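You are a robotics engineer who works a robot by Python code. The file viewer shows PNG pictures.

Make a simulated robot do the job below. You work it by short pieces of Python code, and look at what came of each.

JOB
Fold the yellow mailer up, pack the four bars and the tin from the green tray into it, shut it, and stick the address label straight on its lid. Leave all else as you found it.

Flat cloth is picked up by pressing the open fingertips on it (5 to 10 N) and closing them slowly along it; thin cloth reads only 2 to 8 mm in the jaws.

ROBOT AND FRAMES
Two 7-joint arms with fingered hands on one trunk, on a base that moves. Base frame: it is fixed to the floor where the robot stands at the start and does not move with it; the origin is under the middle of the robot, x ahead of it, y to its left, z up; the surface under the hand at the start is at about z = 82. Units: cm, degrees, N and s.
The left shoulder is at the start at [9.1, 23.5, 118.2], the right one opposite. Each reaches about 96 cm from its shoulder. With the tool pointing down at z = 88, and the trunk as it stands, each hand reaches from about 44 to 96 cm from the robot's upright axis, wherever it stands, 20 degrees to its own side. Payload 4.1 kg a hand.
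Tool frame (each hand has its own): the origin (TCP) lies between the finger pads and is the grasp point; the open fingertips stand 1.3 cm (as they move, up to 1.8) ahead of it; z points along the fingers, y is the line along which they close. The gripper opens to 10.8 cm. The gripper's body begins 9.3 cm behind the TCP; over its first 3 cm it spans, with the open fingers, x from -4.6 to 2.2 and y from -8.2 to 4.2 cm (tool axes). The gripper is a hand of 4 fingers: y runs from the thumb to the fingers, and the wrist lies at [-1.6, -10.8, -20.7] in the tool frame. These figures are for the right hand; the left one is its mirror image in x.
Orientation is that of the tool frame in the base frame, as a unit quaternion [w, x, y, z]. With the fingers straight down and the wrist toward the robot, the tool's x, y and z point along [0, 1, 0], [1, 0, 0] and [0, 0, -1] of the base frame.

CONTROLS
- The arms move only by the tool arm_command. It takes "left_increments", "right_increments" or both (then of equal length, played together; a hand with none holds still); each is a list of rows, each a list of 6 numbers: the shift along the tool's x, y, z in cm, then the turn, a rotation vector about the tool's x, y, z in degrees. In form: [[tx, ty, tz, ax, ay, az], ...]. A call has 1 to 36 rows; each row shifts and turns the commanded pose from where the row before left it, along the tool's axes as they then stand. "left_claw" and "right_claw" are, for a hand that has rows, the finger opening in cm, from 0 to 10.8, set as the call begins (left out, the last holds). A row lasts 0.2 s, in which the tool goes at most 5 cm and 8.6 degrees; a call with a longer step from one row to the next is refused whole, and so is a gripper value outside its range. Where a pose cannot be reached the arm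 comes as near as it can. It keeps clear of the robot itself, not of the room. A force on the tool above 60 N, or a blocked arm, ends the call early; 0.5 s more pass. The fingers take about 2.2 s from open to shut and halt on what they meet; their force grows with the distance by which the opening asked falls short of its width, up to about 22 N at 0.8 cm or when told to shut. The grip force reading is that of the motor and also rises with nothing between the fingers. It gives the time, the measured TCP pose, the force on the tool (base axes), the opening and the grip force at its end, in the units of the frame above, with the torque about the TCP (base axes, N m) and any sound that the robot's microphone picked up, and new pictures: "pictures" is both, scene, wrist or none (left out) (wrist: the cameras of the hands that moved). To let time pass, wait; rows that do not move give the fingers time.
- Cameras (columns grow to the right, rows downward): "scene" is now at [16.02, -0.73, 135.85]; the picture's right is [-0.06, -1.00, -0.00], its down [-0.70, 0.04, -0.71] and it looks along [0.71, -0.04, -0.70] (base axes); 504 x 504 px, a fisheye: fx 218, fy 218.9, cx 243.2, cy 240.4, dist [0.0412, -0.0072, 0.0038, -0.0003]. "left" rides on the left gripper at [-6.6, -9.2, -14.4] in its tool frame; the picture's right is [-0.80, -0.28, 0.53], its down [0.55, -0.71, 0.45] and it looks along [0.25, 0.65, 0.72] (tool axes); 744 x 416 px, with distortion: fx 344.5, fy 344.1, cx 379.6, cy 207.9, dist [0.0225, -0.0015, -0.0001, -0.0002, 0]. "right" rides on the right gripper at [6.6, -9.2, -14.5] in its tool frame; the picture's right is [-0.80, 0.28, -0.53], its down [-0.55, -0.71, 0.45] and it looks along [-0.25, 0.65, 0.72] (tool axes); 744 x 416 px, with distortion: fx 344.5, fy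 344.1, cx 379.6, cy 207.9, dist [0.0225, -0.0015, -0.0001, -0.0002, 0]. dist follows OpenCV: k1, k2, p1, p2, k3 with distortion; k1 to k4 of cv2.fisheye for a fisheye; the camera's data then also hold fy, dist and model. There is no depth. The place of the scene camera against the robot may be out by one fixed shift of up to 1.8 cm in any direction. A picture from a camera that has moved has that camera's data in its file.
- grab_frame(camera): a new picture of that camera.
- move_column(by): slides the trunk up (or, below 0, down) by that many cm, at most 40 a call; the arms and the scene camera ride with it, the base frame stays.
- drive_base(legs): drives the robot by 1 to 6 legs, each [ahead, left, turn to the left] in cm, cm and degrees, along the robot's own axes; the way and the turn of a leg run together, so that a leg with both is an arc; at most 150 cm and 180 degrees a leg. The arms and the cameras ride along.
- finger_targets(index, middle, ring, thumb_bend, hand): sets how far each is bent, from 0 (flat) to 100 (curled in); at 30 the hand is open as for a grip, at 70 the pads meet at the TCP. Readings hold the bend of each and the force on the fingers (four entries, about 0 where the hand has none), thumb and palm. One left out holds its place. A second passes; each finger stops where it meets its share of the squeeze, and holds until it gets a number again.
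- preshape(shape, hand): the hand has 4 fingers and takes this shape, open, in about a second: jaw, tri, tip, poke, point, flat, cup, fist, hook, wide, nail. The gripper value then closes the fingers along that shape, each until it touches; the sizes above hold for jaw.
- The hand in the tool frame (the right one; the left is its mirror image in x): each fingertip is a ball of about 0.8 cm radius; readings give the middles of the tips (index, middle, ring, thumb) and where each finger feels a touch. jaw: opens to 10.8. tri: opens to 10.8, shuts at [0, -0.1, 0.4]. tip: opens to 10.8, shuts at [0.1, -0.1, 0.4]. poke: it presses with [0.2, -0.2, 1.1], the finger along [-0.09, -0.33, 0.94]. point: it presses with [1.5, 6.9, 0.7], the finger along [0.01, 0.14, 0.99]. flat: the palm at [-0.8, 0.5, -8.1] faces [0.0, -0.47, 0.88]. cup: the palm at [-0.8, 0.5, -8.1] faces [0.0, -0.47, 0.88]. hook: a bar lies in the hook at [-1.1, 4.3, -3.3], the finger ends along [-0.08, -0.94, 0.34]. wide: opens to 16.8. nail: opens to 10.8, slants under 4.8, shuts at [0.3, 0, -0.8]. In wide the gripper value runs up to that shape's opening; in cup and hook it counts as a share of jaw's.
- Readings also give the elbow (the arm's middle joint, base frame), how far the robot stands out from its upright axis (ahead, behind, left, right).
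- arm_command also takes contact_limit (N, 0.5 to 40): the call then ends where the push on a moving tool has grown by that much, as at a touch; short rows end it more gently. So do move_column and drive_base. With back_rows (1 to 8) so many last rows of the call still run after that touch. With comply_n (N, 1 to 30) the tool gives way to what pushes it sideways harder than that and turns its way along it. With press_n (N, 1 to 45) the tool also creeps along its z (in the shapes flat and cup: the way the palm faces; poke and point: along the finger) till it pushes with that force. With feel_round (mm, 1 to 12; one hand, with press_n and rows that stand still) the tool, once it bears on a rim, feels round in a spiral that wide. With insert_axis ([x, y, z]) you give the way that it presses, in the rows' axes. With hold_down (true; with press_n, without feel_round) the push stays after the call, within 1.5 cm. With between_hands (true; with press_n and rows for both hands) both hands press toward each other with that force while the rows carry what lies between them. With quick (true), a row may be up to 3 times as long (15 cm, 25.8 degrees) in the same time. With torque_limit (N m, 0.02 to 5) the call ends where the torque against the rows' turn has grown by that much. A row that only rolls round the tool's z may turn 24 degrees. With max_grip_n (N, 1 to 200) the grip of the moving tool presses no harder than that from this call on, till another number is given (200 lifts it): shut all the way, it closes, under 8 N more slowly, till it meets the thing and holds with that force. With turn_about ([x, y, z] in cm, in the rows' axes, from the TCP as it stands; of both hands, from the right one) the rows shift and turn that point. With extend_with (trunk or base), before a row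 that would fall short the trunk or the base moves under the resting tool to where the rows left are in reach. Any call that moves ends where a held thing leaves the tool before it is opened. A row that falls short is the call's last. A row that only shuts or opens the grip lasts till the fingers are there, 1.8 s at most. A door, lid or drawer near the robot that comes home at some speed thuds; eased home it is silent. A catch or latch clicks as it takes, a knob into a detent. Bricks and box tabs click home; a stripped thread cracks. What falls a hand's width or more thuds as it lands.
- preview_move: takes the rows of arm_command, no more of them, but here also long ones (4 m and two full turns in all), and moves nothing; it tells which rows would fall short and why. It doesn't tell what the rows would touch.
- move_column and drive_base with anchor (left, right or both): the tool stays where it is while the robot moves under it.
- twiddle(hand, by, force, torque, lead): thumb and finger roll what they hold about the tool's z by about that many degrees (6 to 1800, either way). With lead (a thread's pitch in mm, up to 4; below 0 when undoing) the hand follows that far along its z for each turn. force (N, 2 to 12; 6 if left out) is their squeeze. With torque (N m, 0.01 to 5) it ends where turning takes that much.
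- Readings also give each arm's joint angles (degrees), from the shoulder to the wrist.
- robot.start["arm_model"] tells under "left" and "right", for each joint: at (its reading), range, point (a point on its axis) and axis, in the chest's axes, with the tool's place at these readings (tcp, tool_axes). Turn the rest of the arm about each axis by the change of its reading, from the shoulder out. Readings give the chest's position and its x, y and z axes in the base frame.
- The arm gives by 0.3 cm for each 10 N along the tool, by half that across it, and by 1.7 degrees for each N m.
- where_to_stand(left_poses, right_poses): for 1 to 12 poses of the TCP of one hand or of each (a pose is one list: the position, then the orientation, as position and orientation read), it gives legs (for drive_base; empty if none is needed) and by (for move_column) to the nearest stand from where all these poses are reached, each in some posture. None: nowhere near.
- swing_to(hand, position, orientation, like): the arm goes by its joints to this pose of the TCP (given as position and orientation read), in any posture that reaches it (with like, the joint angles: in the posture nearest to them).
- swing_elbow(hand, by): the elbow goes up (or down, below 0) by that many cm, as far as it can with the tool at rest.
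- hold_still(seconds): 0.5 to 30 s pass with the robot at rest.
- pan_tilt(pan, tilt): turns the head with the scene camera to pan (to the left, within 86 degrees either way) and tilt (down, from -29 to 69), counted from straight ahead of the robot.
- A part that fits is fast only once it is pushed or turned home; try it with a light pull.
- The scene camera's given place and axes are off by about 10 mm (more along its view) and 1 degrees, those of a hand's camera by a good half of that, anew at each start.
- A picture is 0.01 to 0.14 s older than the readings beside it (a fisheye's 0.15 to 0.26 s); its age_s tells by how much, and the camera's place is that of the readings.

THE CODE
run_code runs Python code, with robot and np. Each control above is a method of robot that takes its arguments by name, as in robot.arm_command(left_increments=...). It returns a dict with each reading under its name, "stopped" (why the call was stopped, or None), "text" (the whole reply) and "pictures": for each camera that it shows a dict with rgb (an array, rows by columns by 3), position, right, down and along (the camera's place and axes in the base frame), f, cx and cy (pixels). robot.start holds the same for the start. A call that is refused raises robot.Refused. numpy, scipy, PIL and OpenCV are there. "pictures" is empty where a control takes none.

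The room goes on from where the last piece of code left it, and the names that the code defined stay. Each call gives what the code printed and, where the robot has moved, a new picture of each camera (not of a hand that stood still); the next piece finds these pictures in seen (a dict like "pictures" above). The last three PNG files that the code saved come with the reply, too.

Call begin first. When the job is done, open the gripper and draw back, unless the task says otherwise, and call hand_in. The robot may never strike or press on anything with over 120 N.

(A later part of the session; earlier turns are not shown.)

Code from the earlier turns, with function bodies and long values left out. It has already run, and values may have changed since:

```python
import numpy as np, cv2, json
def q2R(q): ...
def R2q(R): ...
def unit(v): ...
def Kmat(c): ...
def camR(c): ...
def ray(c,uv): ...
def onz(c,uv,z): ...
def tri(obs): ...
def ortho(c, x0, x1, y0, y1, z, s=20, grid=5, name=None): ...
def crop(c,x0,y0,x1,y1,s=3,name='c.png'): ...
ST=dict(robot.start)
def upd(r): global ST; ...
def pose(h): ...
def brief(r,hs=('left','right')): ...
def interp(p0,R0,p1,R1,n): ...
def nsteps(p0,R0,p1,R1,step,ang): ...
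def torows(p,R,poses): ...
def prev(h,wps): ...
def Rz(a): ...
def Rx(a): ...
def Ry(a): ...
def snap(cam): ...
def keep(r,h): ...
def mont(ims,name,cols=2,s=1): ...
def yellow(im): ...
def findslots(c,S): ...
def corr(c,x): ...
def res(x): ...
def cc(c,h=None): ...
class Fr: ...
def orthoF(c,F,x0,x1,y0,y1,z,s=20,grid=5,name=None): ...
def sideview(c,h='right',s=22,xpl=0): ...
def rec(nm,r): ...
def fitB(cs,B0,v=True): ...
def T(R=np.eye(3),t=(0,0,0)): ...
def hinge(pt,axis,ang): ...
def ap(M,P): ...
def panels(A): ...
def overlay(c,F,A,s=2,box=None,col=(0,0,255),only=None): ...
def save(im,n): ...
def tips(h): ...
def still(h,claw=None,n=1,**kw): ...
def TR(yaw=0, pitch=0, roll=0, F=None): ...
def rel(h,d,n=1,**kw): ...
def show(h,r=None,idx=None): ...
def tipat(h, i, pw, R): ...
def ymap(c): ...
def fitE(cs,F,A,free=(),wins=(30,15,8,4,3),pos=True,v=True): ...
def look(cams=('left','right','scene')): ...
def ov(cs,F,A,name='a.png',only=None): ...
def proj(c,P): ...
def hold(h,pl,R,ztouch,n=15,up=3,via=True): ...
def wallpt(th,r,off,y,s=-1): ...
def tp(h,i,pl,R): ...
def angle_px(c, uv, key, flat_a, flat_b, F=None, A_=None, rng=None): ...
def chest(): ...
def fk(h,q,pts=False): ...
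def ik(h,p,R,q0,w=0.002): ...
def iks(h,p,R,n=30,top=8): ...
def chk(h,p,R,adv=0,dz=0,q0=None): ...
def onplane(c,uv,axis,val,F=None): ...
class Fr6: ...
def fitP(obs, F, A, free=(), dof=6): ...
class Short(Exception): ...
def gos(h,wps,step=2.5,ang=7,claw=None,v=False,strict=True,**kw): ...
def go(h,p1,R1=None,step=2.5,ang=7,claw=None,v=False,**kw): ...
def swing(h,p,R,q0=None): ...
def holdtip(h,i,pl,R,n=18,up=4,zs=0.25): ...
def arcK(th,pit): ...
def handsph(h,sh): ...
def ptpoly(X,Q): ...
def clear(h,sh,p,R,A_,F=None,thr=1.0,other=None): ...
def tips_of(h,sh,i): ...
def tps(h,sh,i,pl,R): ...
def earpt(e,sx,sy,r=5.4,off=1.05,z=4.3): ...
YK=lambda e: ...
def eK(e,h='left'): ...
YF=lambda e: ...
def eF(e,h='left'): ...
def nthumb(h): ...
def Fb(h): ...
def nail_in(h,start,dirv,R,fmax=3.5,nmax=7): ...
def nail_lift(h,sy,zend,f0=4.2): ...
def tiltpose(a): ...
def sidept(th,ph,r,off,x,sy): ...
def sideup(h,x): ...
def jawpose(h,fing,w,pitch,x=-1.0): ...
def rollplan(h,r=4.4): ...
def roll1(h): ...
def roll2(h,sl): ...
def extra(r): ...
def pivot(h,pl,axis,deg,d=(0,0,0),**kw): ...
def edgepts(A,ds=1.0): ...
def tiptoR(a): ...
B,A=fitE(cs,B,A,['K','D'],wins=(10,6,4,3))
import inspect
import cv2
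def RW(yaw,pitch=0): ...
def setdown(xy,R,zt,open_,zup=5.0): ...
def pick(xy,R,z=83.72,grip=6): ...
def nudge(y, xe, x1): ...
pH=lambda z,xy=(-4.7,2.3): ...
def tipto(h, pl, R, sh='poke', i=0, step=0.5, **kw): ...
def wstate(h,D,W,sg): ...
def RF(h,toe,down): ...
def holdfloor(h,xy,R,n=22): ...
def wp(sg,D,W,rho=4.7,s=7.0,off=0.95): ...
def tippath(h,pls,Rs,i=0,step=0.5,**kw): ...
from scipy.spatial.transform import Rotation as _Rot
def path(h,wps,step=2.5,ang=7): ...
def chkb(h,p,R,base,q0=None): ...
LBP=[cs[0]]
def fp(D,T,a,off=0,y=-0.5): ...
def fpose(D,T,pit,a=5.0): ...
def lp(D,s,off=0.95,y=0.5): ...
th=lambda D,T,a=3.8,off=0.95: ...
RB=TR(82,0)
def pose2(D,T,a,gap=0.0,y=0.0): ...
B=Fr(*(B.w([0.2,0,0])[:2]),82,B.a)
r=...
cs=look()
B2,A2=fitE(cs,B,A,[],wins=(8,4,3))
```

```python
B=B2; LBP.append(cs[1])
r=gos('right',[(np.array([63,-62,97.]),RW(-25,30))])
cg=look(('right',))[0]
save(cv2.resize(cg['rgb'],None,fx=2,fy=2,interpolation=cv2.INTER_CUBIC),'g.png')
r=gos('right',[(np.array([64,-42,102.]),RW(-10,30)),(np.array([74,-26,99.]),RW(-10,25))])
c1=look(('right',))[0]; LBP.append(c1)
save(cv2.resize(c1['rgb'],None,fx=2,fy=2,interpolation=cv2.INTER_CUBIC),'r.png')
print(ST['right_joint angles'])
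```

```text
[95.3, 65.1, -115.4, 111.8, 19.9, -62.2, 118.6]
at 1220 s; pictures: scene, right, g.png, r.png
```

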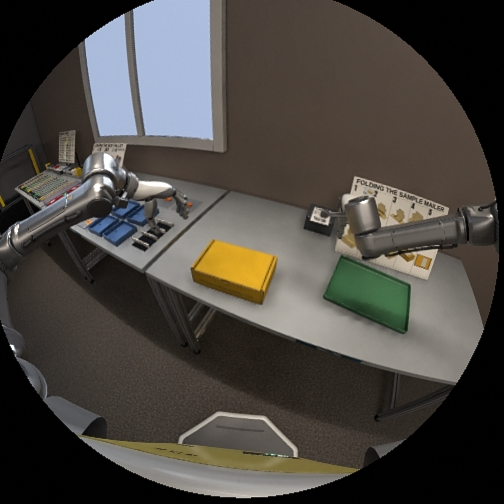

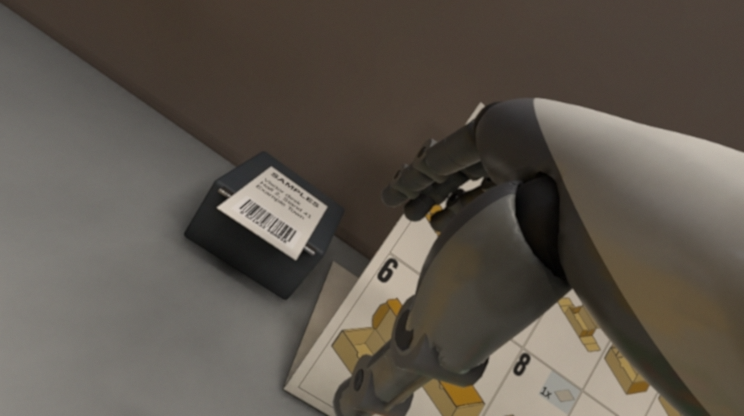

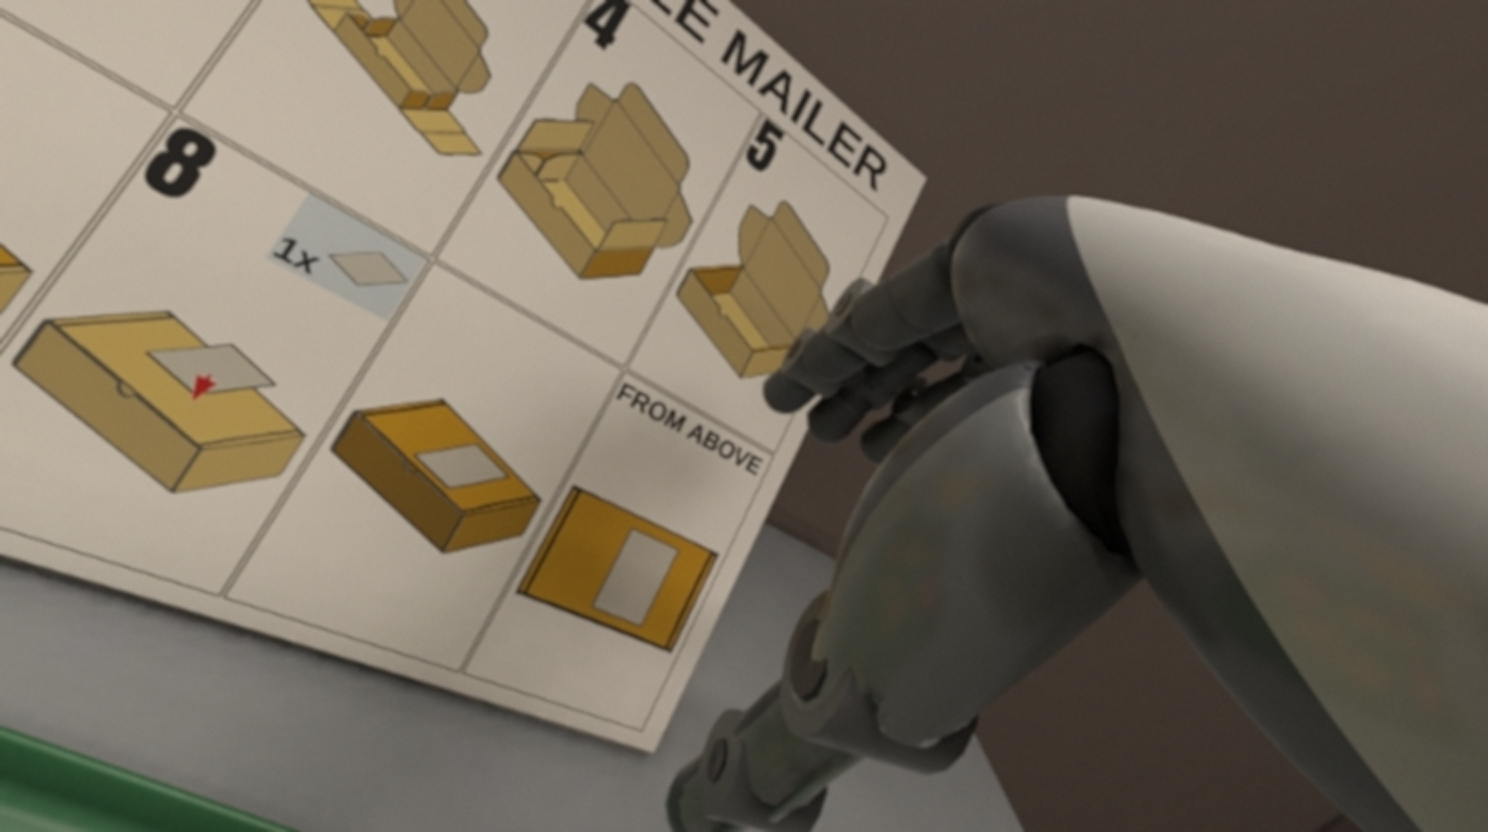

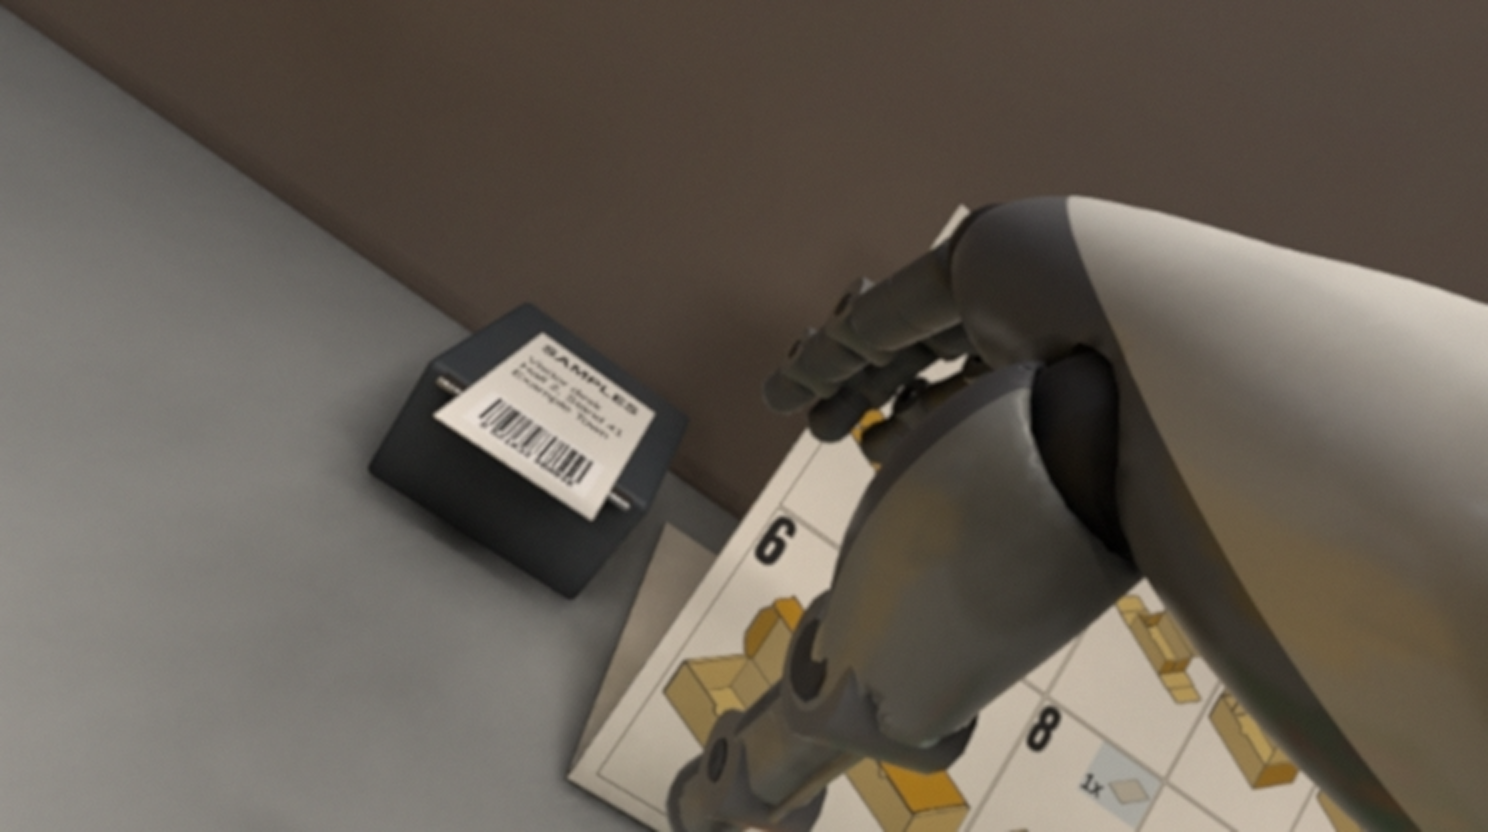

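```python
Hh=cv2.getPerspectiveTransform(np.float32([(575,487),(718,553),(671,652),(517,592)]),np.float32([(7.7,11.5),(7.7,-11.5),(-7.7,-11.5),(-7.7,11.5)]))
q=cv2.perspectiveTransform(np.float32([[(634,529),(678,550),(642,626),(594,607)]]),Hh)[0]; print('guide',np.round(q,2),q.mean(0))
def quad(c,init,w=4):
    # refine a bright quad's corners from edge profiles
    from scipy.ndimage import map_coordinates
    g=c['rgb'].astype(float).min(2); Q=np.array(init,float); cen=Q.mean(0)
    for it in range(2):
        L=[]
        for i in range(4):
            a,b=Q[i],Q[(i+1)%4]; d=(b-a)/np.linalg.norm(b-a); n=np.array([d[1],-d[0]])
            if n@(a-cen)<0: n=-n
            pts=[]
            for t in np.linspace(0.08,0.92,25):
                p=a+(b-a)*t; s=np.arange(-w,w+.01,0.2); xy=p[None]+s[:,None]*n
                v=map_coordinates(g,[xy[:,1],xy[:,0]],order=1,mode='nearest'); dv=-np.gradient(v)
                k=dv.argmax(); ww=np.clip(dv-0.5*dv[k],0,None)*(abs(s-s[k])<1.6)
                if ww.sum()>0: pts.append(p+n*(ww@s)/ww.sum())
            vx,vy,x0,y0=cv2.fitLine(np.float32(pts),cv2.DIST_HUBER,0.3,0.01,0.01).ravel()
            L.append(np.cross([x0,y0,1],[x0+vx,y0+vy,1]))
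        Q=np.array([(lambda z:z[:2]/z[2])(np.cross(L[i-1],L[i])) for i in range(4)]); w=2.5
    return Q
obs=[(LBP[0],quad(LBP[0],[(528,84),(583,52),(641,102),(575,139)])),(c1,quad(c1,np.array([(543,332),(657,412),(591,521),(433,415)])/2)),(LBP[2],quad(LBP[2],[(512,55),(566,24),(617,66),(552,104)]))]
for c_,Q in obs: print(np.round(Q,1).tolist())
LC=[]
for k in range(4):
    t=tri([(c_,Q[k]) for c_,Q in obs]); print(t); LC.append(t[0] if isinstance(t,tuple) else t)
LC=np.array(LC); print([round(float(np.linalg.norm(LC[i]-LC[(i+1)%4])),2) for i in range(4)])
```

```text
guide [[ 5.83  1.5 ]
 [ 5.7  -5.71]
 [-5.88 -5.9 ]
 [-5.89  1.46]] [-0.06 -2.16]
[[527.3, 84.7], [582.7, 50.6], [641.1, 101.2], [573.4, 138.0]]
[[270.8, 165.7], [327.3, 206.2], [295.6, 260.1], [215.7, 207.2]]
[[511.4, 57.1], [564.5, 22.9], [616.0, 65.5], [550.9, 102.9]]
(array([ 97.38, -21.02,  89.56]), [array([-0.5, -0.3]), array([-1. ,  0.1]), array([ 0.8, -0.5])])
(array([ 95.43, -28.48,  89.52]), [array([-0.6, -0.4]), array([-1., -0.]), array([ 1.2, -0.6])])
(array([ 84.3 , -25.57,  89.43]), [array([-0.7, -0.4]), array([-1.1,  0. ]), array([ 1.2, -0.5])])
(array([ 86.22, -18.07,  89.48]), [array([-0.7, -0.2]), array([-1. ,  0.1]), array([ 0.9, -0.3])])
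[7.71, 11.5, 7.75, 11.54]
at 1220 s; pictures: none, as the robot has not moved
```

```python
ne=(LC[2]+LC[3])/2; fe=(LC[0]+LC[1])/2; ya=np.degrees(np.arctan2(*(fe-ne)[[1,0]])); print(ne,ya)
LF=Fr(ne[0],ne[1],82,ya)
mont([orthoF(c_,LF,-4,16,-10,10,7.45,s=28,grid=2) for c_ in (LBP[0],LBP[1],c1)],'o.png',3)
def RU(F,down=0,yaw=0):
    # level pinch, thumb on top, fingers under; z ahead, tilted down by 'down'
    d=np.radians(down); z=np.array([np.cos(d),0,-np.sin(d)]); y=np.array([-np.sin(d),0,-np.cos(d)])
    return F.R@Rz(yaw)@np.c_[np.cross(y,z),y,z]
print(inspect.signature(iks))
for base in [(-3.27,-4.69,4.6),(0,8,-8),(-8,16,-8),(-8,22,-10)]:
    print(base)
    for q0 in ([60,55,-45,115,75,-85,-60],[50,40,-40,90,-60,60,-20],[50,40,-40,90,100,40,-120]):
        print(' pick ',chkb('right',LF.w([1,0,7.5]),RU(LF),base,q0))
        print(' place',chkb('right',B.w([-4.5,-2,9.8]),RU(B,14),base,q0))
```

```text
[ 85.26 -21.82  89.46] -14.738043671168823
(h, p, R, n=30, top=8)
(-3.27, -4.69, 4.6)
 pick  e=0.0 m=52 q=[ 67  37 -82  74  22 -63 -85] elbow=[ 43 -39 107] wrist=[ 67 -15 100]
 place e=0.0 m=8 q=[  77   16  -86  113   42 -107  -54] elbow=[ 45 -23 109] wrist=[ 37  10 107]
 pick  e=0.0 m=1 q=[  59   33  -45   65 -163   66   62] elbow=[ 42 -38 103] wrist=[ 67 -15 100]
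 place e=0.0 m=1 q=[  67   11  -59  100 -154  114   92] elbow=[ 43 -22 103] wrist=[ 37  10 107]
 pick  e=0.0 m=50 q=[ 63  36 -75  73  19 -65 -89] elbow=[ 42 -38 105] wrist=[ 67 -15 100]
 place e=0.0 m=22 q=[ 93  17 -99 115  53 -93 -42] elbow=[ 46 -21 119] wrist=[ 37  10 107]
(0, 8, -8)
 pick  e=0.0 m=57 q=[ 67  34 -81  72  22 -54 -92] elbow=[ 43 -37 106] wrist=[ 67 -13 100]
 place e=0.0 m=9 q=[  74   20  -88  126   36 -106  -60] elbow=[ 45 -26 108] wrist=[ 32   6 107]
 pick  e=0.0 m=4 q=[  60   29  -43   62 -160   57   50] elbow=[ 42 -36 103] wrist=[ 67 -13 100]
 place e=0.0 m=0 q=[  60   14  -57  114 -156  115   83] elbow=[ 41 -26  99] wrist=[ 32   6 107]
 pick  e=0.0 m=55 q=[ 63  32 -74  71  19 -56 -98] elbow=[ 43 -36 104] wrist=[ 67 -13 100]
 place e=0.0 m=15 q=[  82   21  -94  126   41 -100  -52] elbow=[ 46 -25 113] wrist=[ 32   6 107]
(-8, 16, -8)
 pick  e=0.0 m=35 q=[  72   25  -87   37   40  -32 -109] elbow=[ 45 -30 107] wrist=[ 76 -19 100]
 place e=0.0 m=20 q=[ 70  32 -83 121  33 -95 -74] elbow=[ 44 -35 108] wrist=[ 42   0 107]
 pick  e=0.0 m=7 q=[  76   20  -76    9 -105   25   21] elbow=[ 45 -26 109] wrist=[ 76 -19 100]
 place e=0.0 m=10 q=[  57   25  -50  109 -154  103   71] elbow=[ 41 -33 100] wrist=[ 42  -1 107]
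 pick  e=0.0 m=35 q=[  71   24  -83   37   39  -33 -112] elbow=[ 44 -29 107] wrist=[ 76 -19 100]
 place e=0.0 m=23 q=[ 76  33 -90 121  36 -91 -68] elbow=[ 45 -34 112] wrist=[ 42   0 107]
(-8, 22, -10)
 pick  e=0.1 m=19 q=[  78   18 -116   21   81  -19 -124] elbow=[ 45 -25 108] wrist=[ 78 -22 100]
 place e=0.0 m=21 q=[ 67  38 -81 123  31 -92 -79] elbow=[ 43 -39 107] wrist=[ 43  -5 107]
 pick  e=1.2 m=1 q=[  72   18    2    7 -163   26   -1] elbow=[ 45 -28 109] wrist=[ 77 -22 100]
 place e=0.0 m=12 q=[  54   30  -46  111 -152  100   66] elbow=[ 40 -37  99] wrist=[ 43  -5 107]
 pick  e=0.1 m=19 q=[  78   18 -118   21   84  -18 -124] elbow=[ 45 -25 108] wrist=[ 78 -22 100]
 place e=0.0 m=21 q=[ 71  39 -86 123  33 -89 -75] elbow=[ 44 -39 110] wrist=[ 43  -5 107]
at 1220 s; pictures: o.png
```

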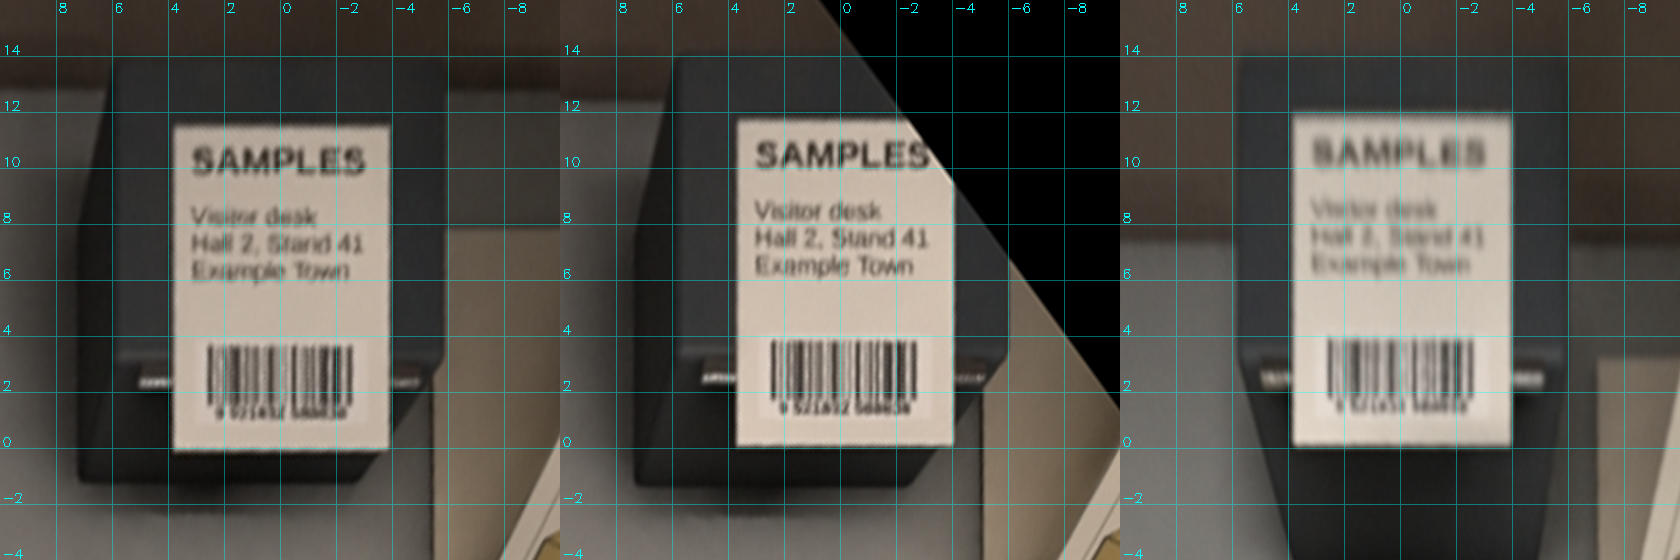

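```python
r=gos('right',[(np.array([66,-24,108.]),RW(-12,45))])
print(ST['right_joint angles'])
p1=LF.w([-15,0,18]); R1=RU(LF,5)
print(chk('right',p1,R1,q0=[67,37,-82,74,22,-63,-85]))
r=robot.swing_to(hand='right',position=p1.tolist(),orientation=_Rot.from_matrix(R1).as_quat()[[3,0,1,2]].tolist(),like=[75,45,-90,105,22,-75,-80]); upd(r)
print(r['stopped'],ST['right_joint angles'],pose('right')[0])
r=gos('right',[(LF.w([-6,0,9]),RU(LF))],claw=3.0)
print(ST['right_joint angles'])
c2=look(('right',))[0]
save(cv2.resize(c2['rgb'],None,fx=2,fy=2,interpolation=cv2.INTER_CUBIC),'r.png')
print(LF.l(tips('right')))
```

```text
[98.6, 68.3, -117.0, 131.8, 3.2, -90.3, 126.3]
e=0.0 m=20 q=[ 67  46 -71 114  30 -95 -82] elbow=[ 42 -44 110] wrist=[ 52 -11 113]
None [77.4, 50.4, -83.9, 116.4, 35.5, -89.7, -72.5] [ 70.67 -17.85 100.  ]
[69.9, 43.8, -89.6, 93.4, 21.8, -73.0, -73.3]
[[-5.68 -0.9   6.84]
 [-5.7   1.04  6.77]
 [-6.11  2.74  6.63]
 [-5.79  0.1  11.25]]
at 1228 s; pictures: scene, right, r.png
```

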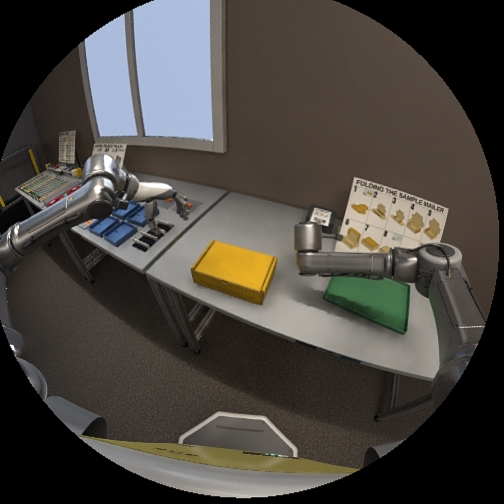

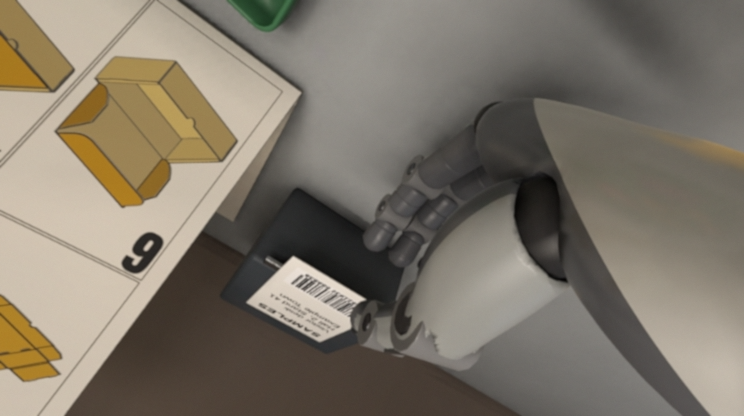

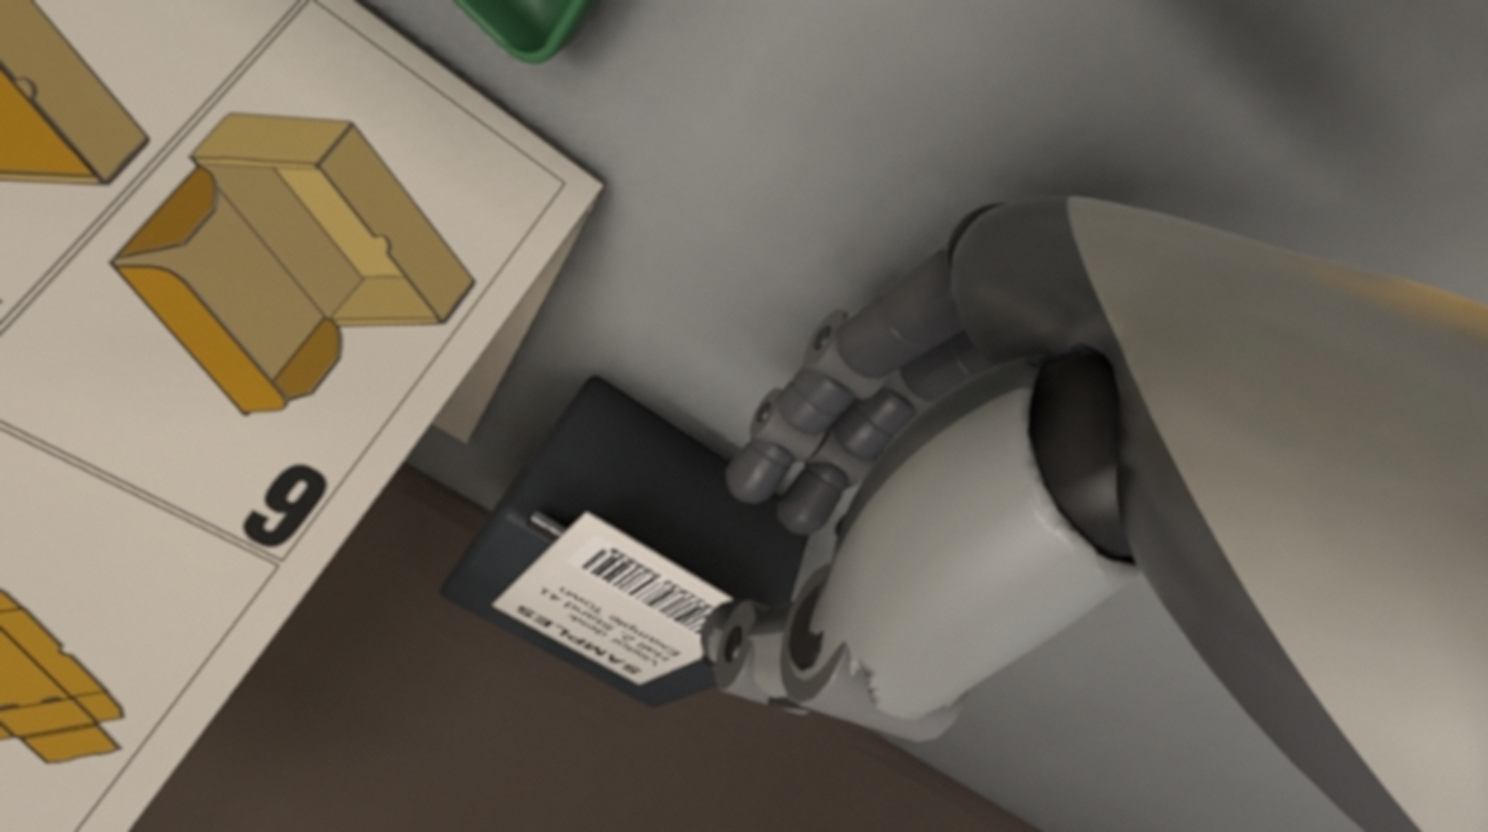

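```python
for uv in [(586,512),(493,606),(641,685)]:
    print(LF.l(np.array(onz(c2,np.array(uv)/2,89.47))[None]))
t=tri([(c2,np.array([586,512])/2),(c1,obs[1][1][2]),(LBP[0],obs[0][1][2]),(LBP[2],obs[2][1][2])]); print(LF.l(t[0][None]),t[1])
RLB=RU(LF)
r=gos('right',[(LF.w([-2.5,-0.2,7.45]),RLB)],step=1,claw=2.4)
r=gos('right',[(LF.w([0.55,-0.2,7.45]),RLB)],step=0.3,contact_limit=2); print(r['stopped'],Fb('right'),r['right_finger forces'])
print(LF.l(tips('right')))
c3=look(('right',))[0]
save(cv2.resize(c3['rgb'],None,fx=2,fy=2,interpolation=cv2.INTER_CUBIC),'r.png')
```

```text
[[[-0.42 -3.65  7.47]]]
[[[11.09 -3.64  7.47]]]
[[[11.07  4.02  7.47]]]
[[-0.07 -3.79  7.46]] [array([-3.7,  0.8]), array([-2.1, -0.1]), array([-0.9,  0.4]), array([1. , 0.2])]
None [ 0.02 -0.1   0.4 ] [0.0, 0.1, 0.0, 0.0, 0.0, 0.1]
[[ 0.87 -1.12  5.5 ]
 [ 0.87  0.84  5.64]
 [ 0.42  2.51  5.6 ]
 [ 0.85 -0.01  9.51]]
at 1231 s; pictures: scene, right, r.png
```

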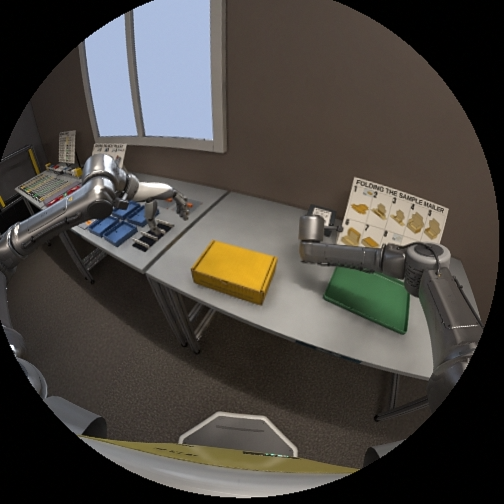

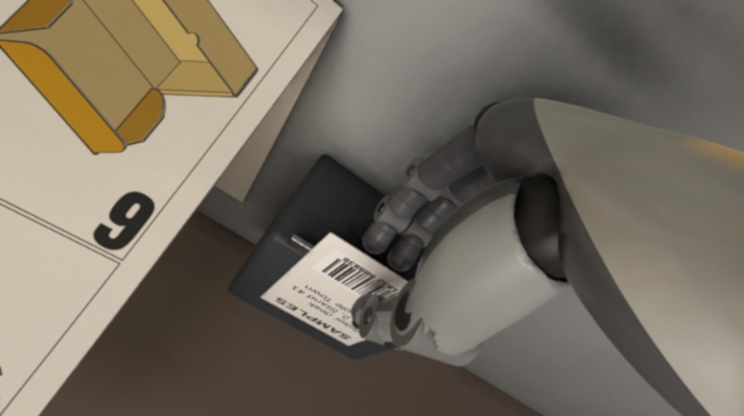

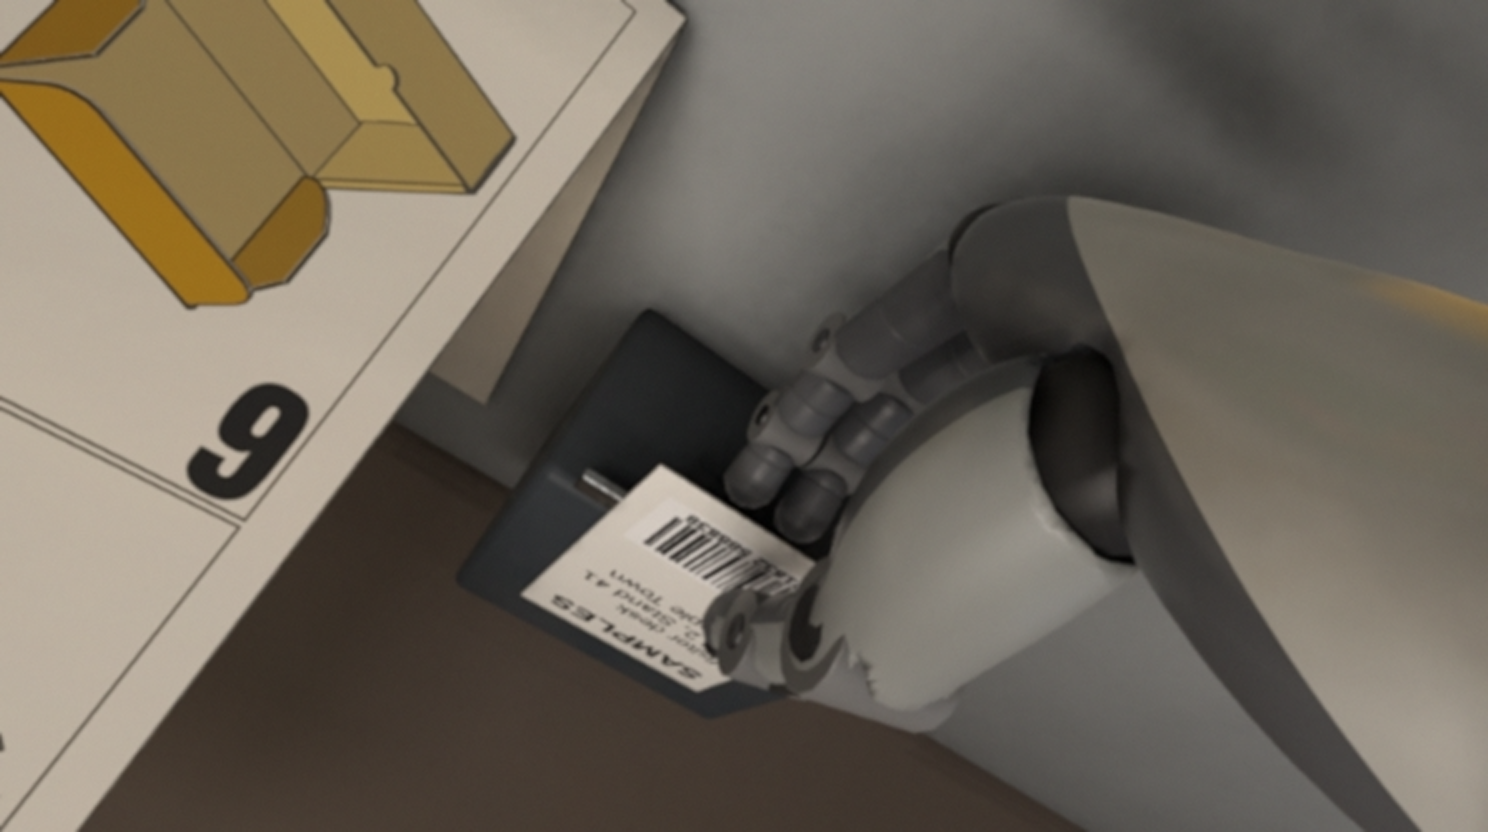

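```python
print(LF.l(np.array(onz(c3,np.array((660,464))/2,89.47))[None]))
r=gos('right',[(LF.w([0.82,-0.2,7.43]),RLB)],step=0.15,contact_limit=2); print(r['stopped'],Fb('right'),r['right_finger forces'])
r=still('right',claw=0,n=1,max_grip_n=10)
r=still('right',n=4); extra(r)
print(r['right_opening'],r['right_finger forces'],r.get('right_touch'),r['right_wrist_force'])
print(LF.l(tips('right')))
c3=look(('right',))[0]
save(cv2.resize(c3['rgb'],None,fx=2,fy=2,interpolation=cv2.INTER_CUBIC),'r.png')
```

```text
[[[-0.47 -3.65  7.47]]]
None [0.12 0.43 0.3 ] [0.0, 0.0, 0.0, 0.0, 0.0, 0.1]
0.0 [5.5, 1.7, 2.0, 0.0, 9.8, 0.0] [[0.96, -0.27, 0.45], [-0.92, -0.28, 0.3], [-2.71, -0.46, -0.02], [0.02, -0.28, 0.31]] [-0.3, 0.2, 1.3]
[[ 1.29 -1.02  7.11]
 [ 1.26  0.87  7.1 ]
 [ 0.92  2.63  7.28]
 [ 1.08 -0.15  8.26]]
at 1235 s; pictures: scene, right, r.png
```

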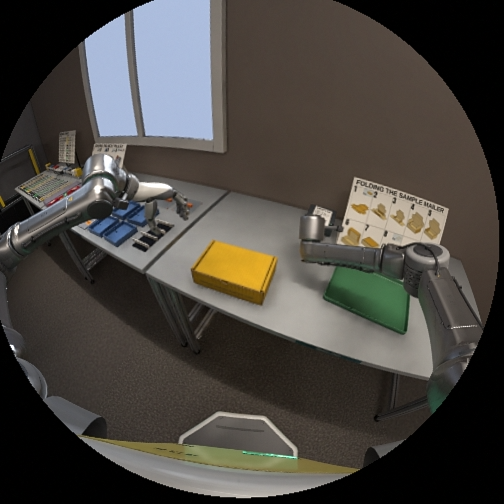

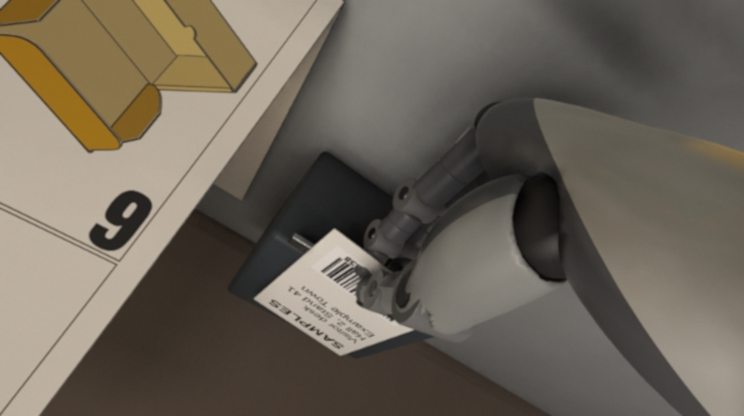

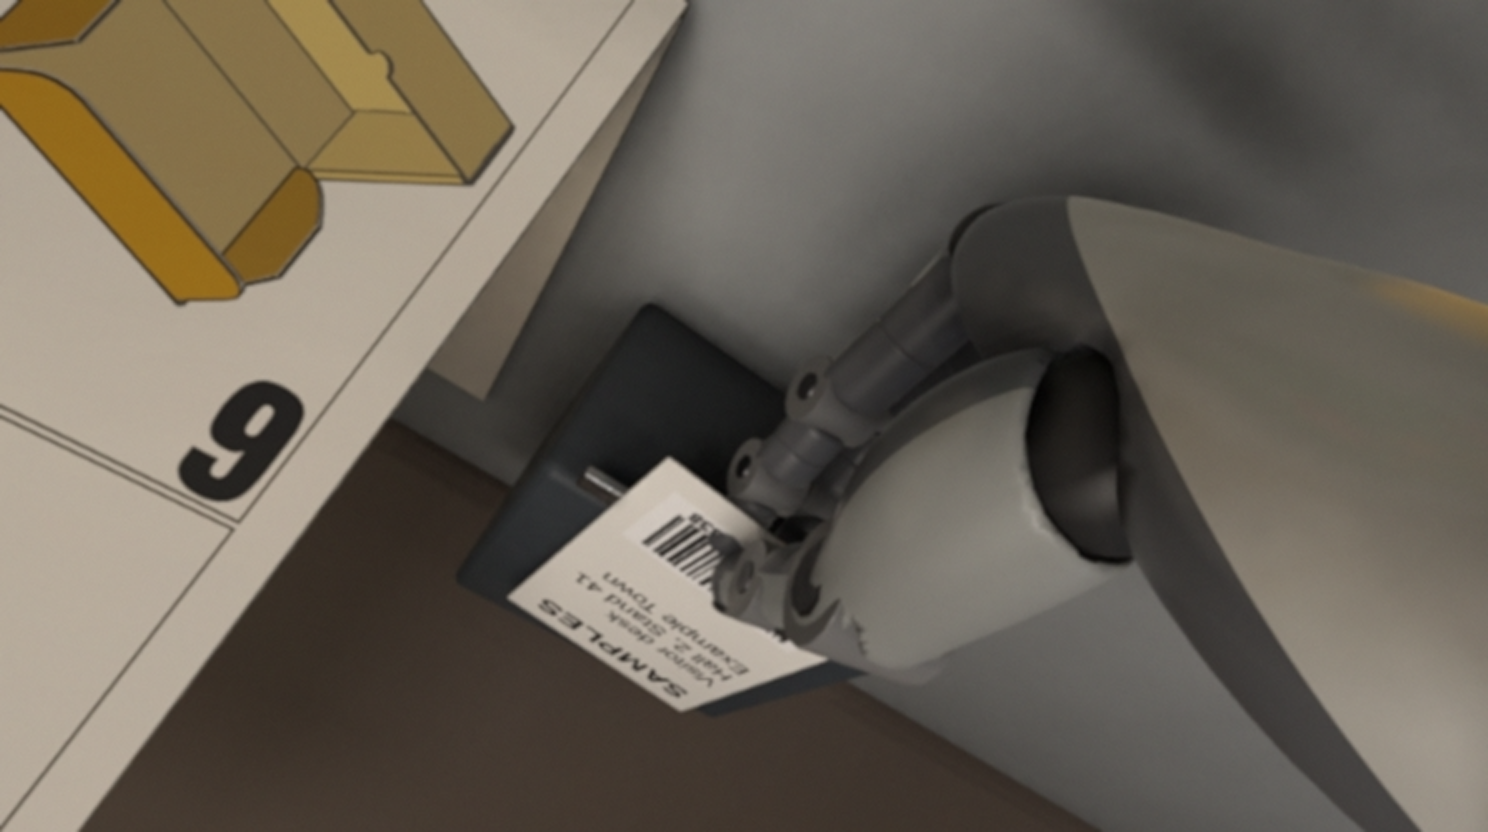

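```python
r=still('right',claw=0,n=2,max_grip_n=6)
print(r['right_opening'],r['right_finger forces'])
r=gos('right',[(LF.w([0.3,-0.2,8.4]),RLB),(LF.w([-1,-0.2,10.5]),RLB)],step=0.3,contact_limit=4); print(r['stopped'],r['right_wrist_force'],r['right_finger forces']); extra(r)
c4=look(('right',))[0]
save(cv2.resize(c4['rgb'],None,fx=2,fy=2,interpolation=cv2.INTER_CUBIC),'r.png')
```

```text
0.0 [3.3, 1.4, 1.0, 0.0, 5.9, 0.0]
None [0.4, 0.2, -0.2] [3.4, 0.8, 0.9, 0.0, 5.2, 0.1]
at 1239 s; pictures: scene, right, r.png
```

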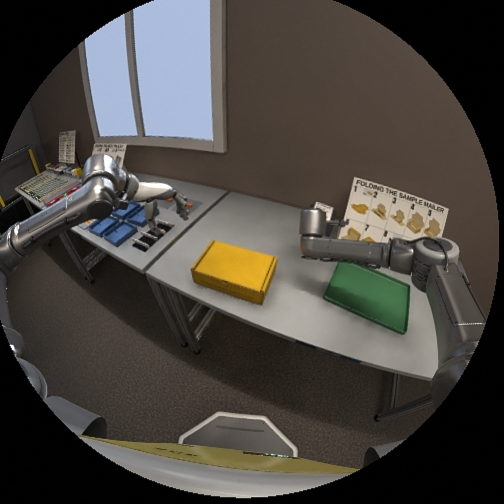

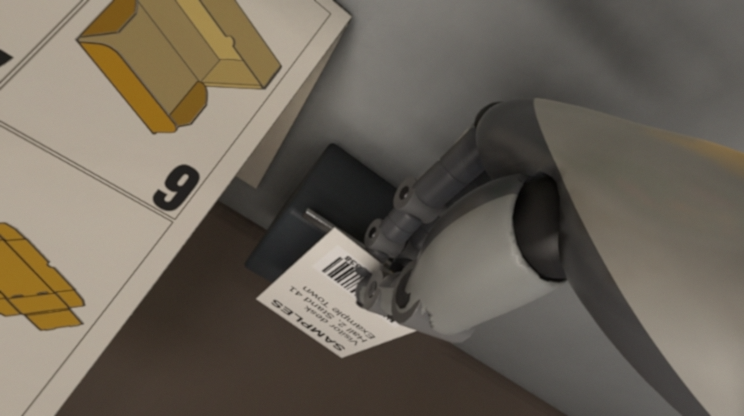

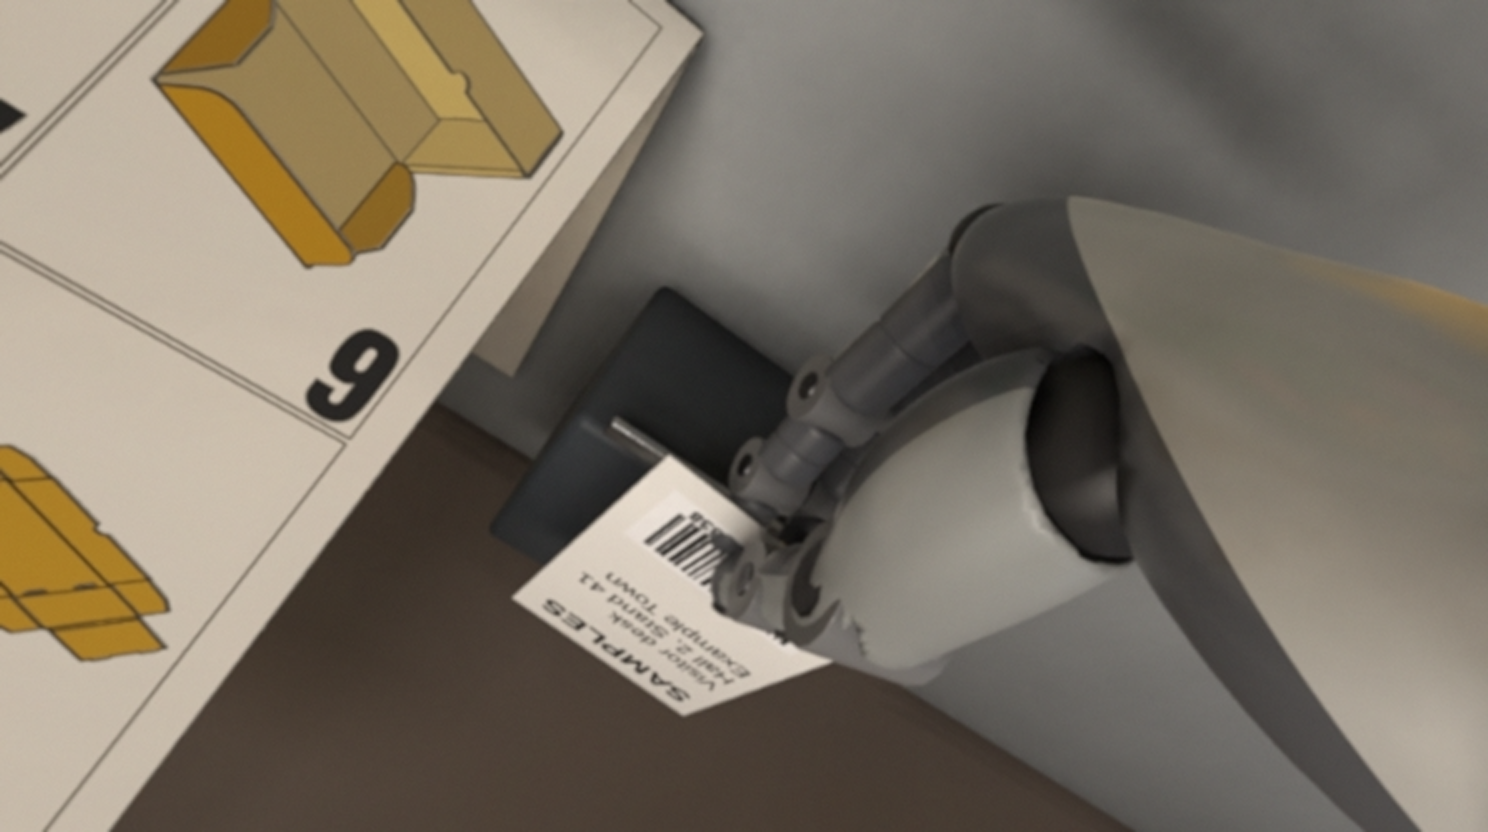

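```python
r=gos('right',[(LF.w([-8,1,14]),RLB),(LF.w([-15,3,18]),RU(LF,3))],step=1.5); print(r['stopped'])
x,y,a=ST['robot x, y, heading']
d=Rz(-a)@np.array([-7-x,14-y,0])
r=robot.drive_base(legs=[[float(d[0]),float(d[1]),0],[0,0,-6-a]]); upd(r); print(r['stopped'],ST['robot x, y, heading'],r['right_finger forces'])
r=robot.pan_tilt(pan=0,tilt=42); upd(r)
print(B.l(pose('right')[0][None]),B.l(pose('left')[0][None]))
r=gos('left',[(B.w([0,20,19]),TR(-60,20))])
r=gos('right',[(B.w([-4.5,-2,15]),RU(B,8))],step=1.5); print(r['stopped'],ST['right_joint angles'],r['right_finger forces'])
cs=look()
B2,A2=fitE(cs,B,A,[],wins=(12,8,4,3)); ov(cs,B2,A2)
```

```text
None
None [-7.15, 13.95, -5.8] [3.7, 0.9, 0.9, 0.1, 5.4, 0.0]
[[  9.02 -15.13  18.06]] [[-7.37 23.8  22.13]]
None [77.5, 32.9, -86.3, 126.7, 34.2, -101.1, -65.3] [3.6, 0.7, 1.0, 0.0, 5.2, 0.0]
Fr(58.47,6.60,82.00,-10.45) {} n [117, 74, 50] med 0.66
at 1252 s; pictures: scene, right, left, a.png
```

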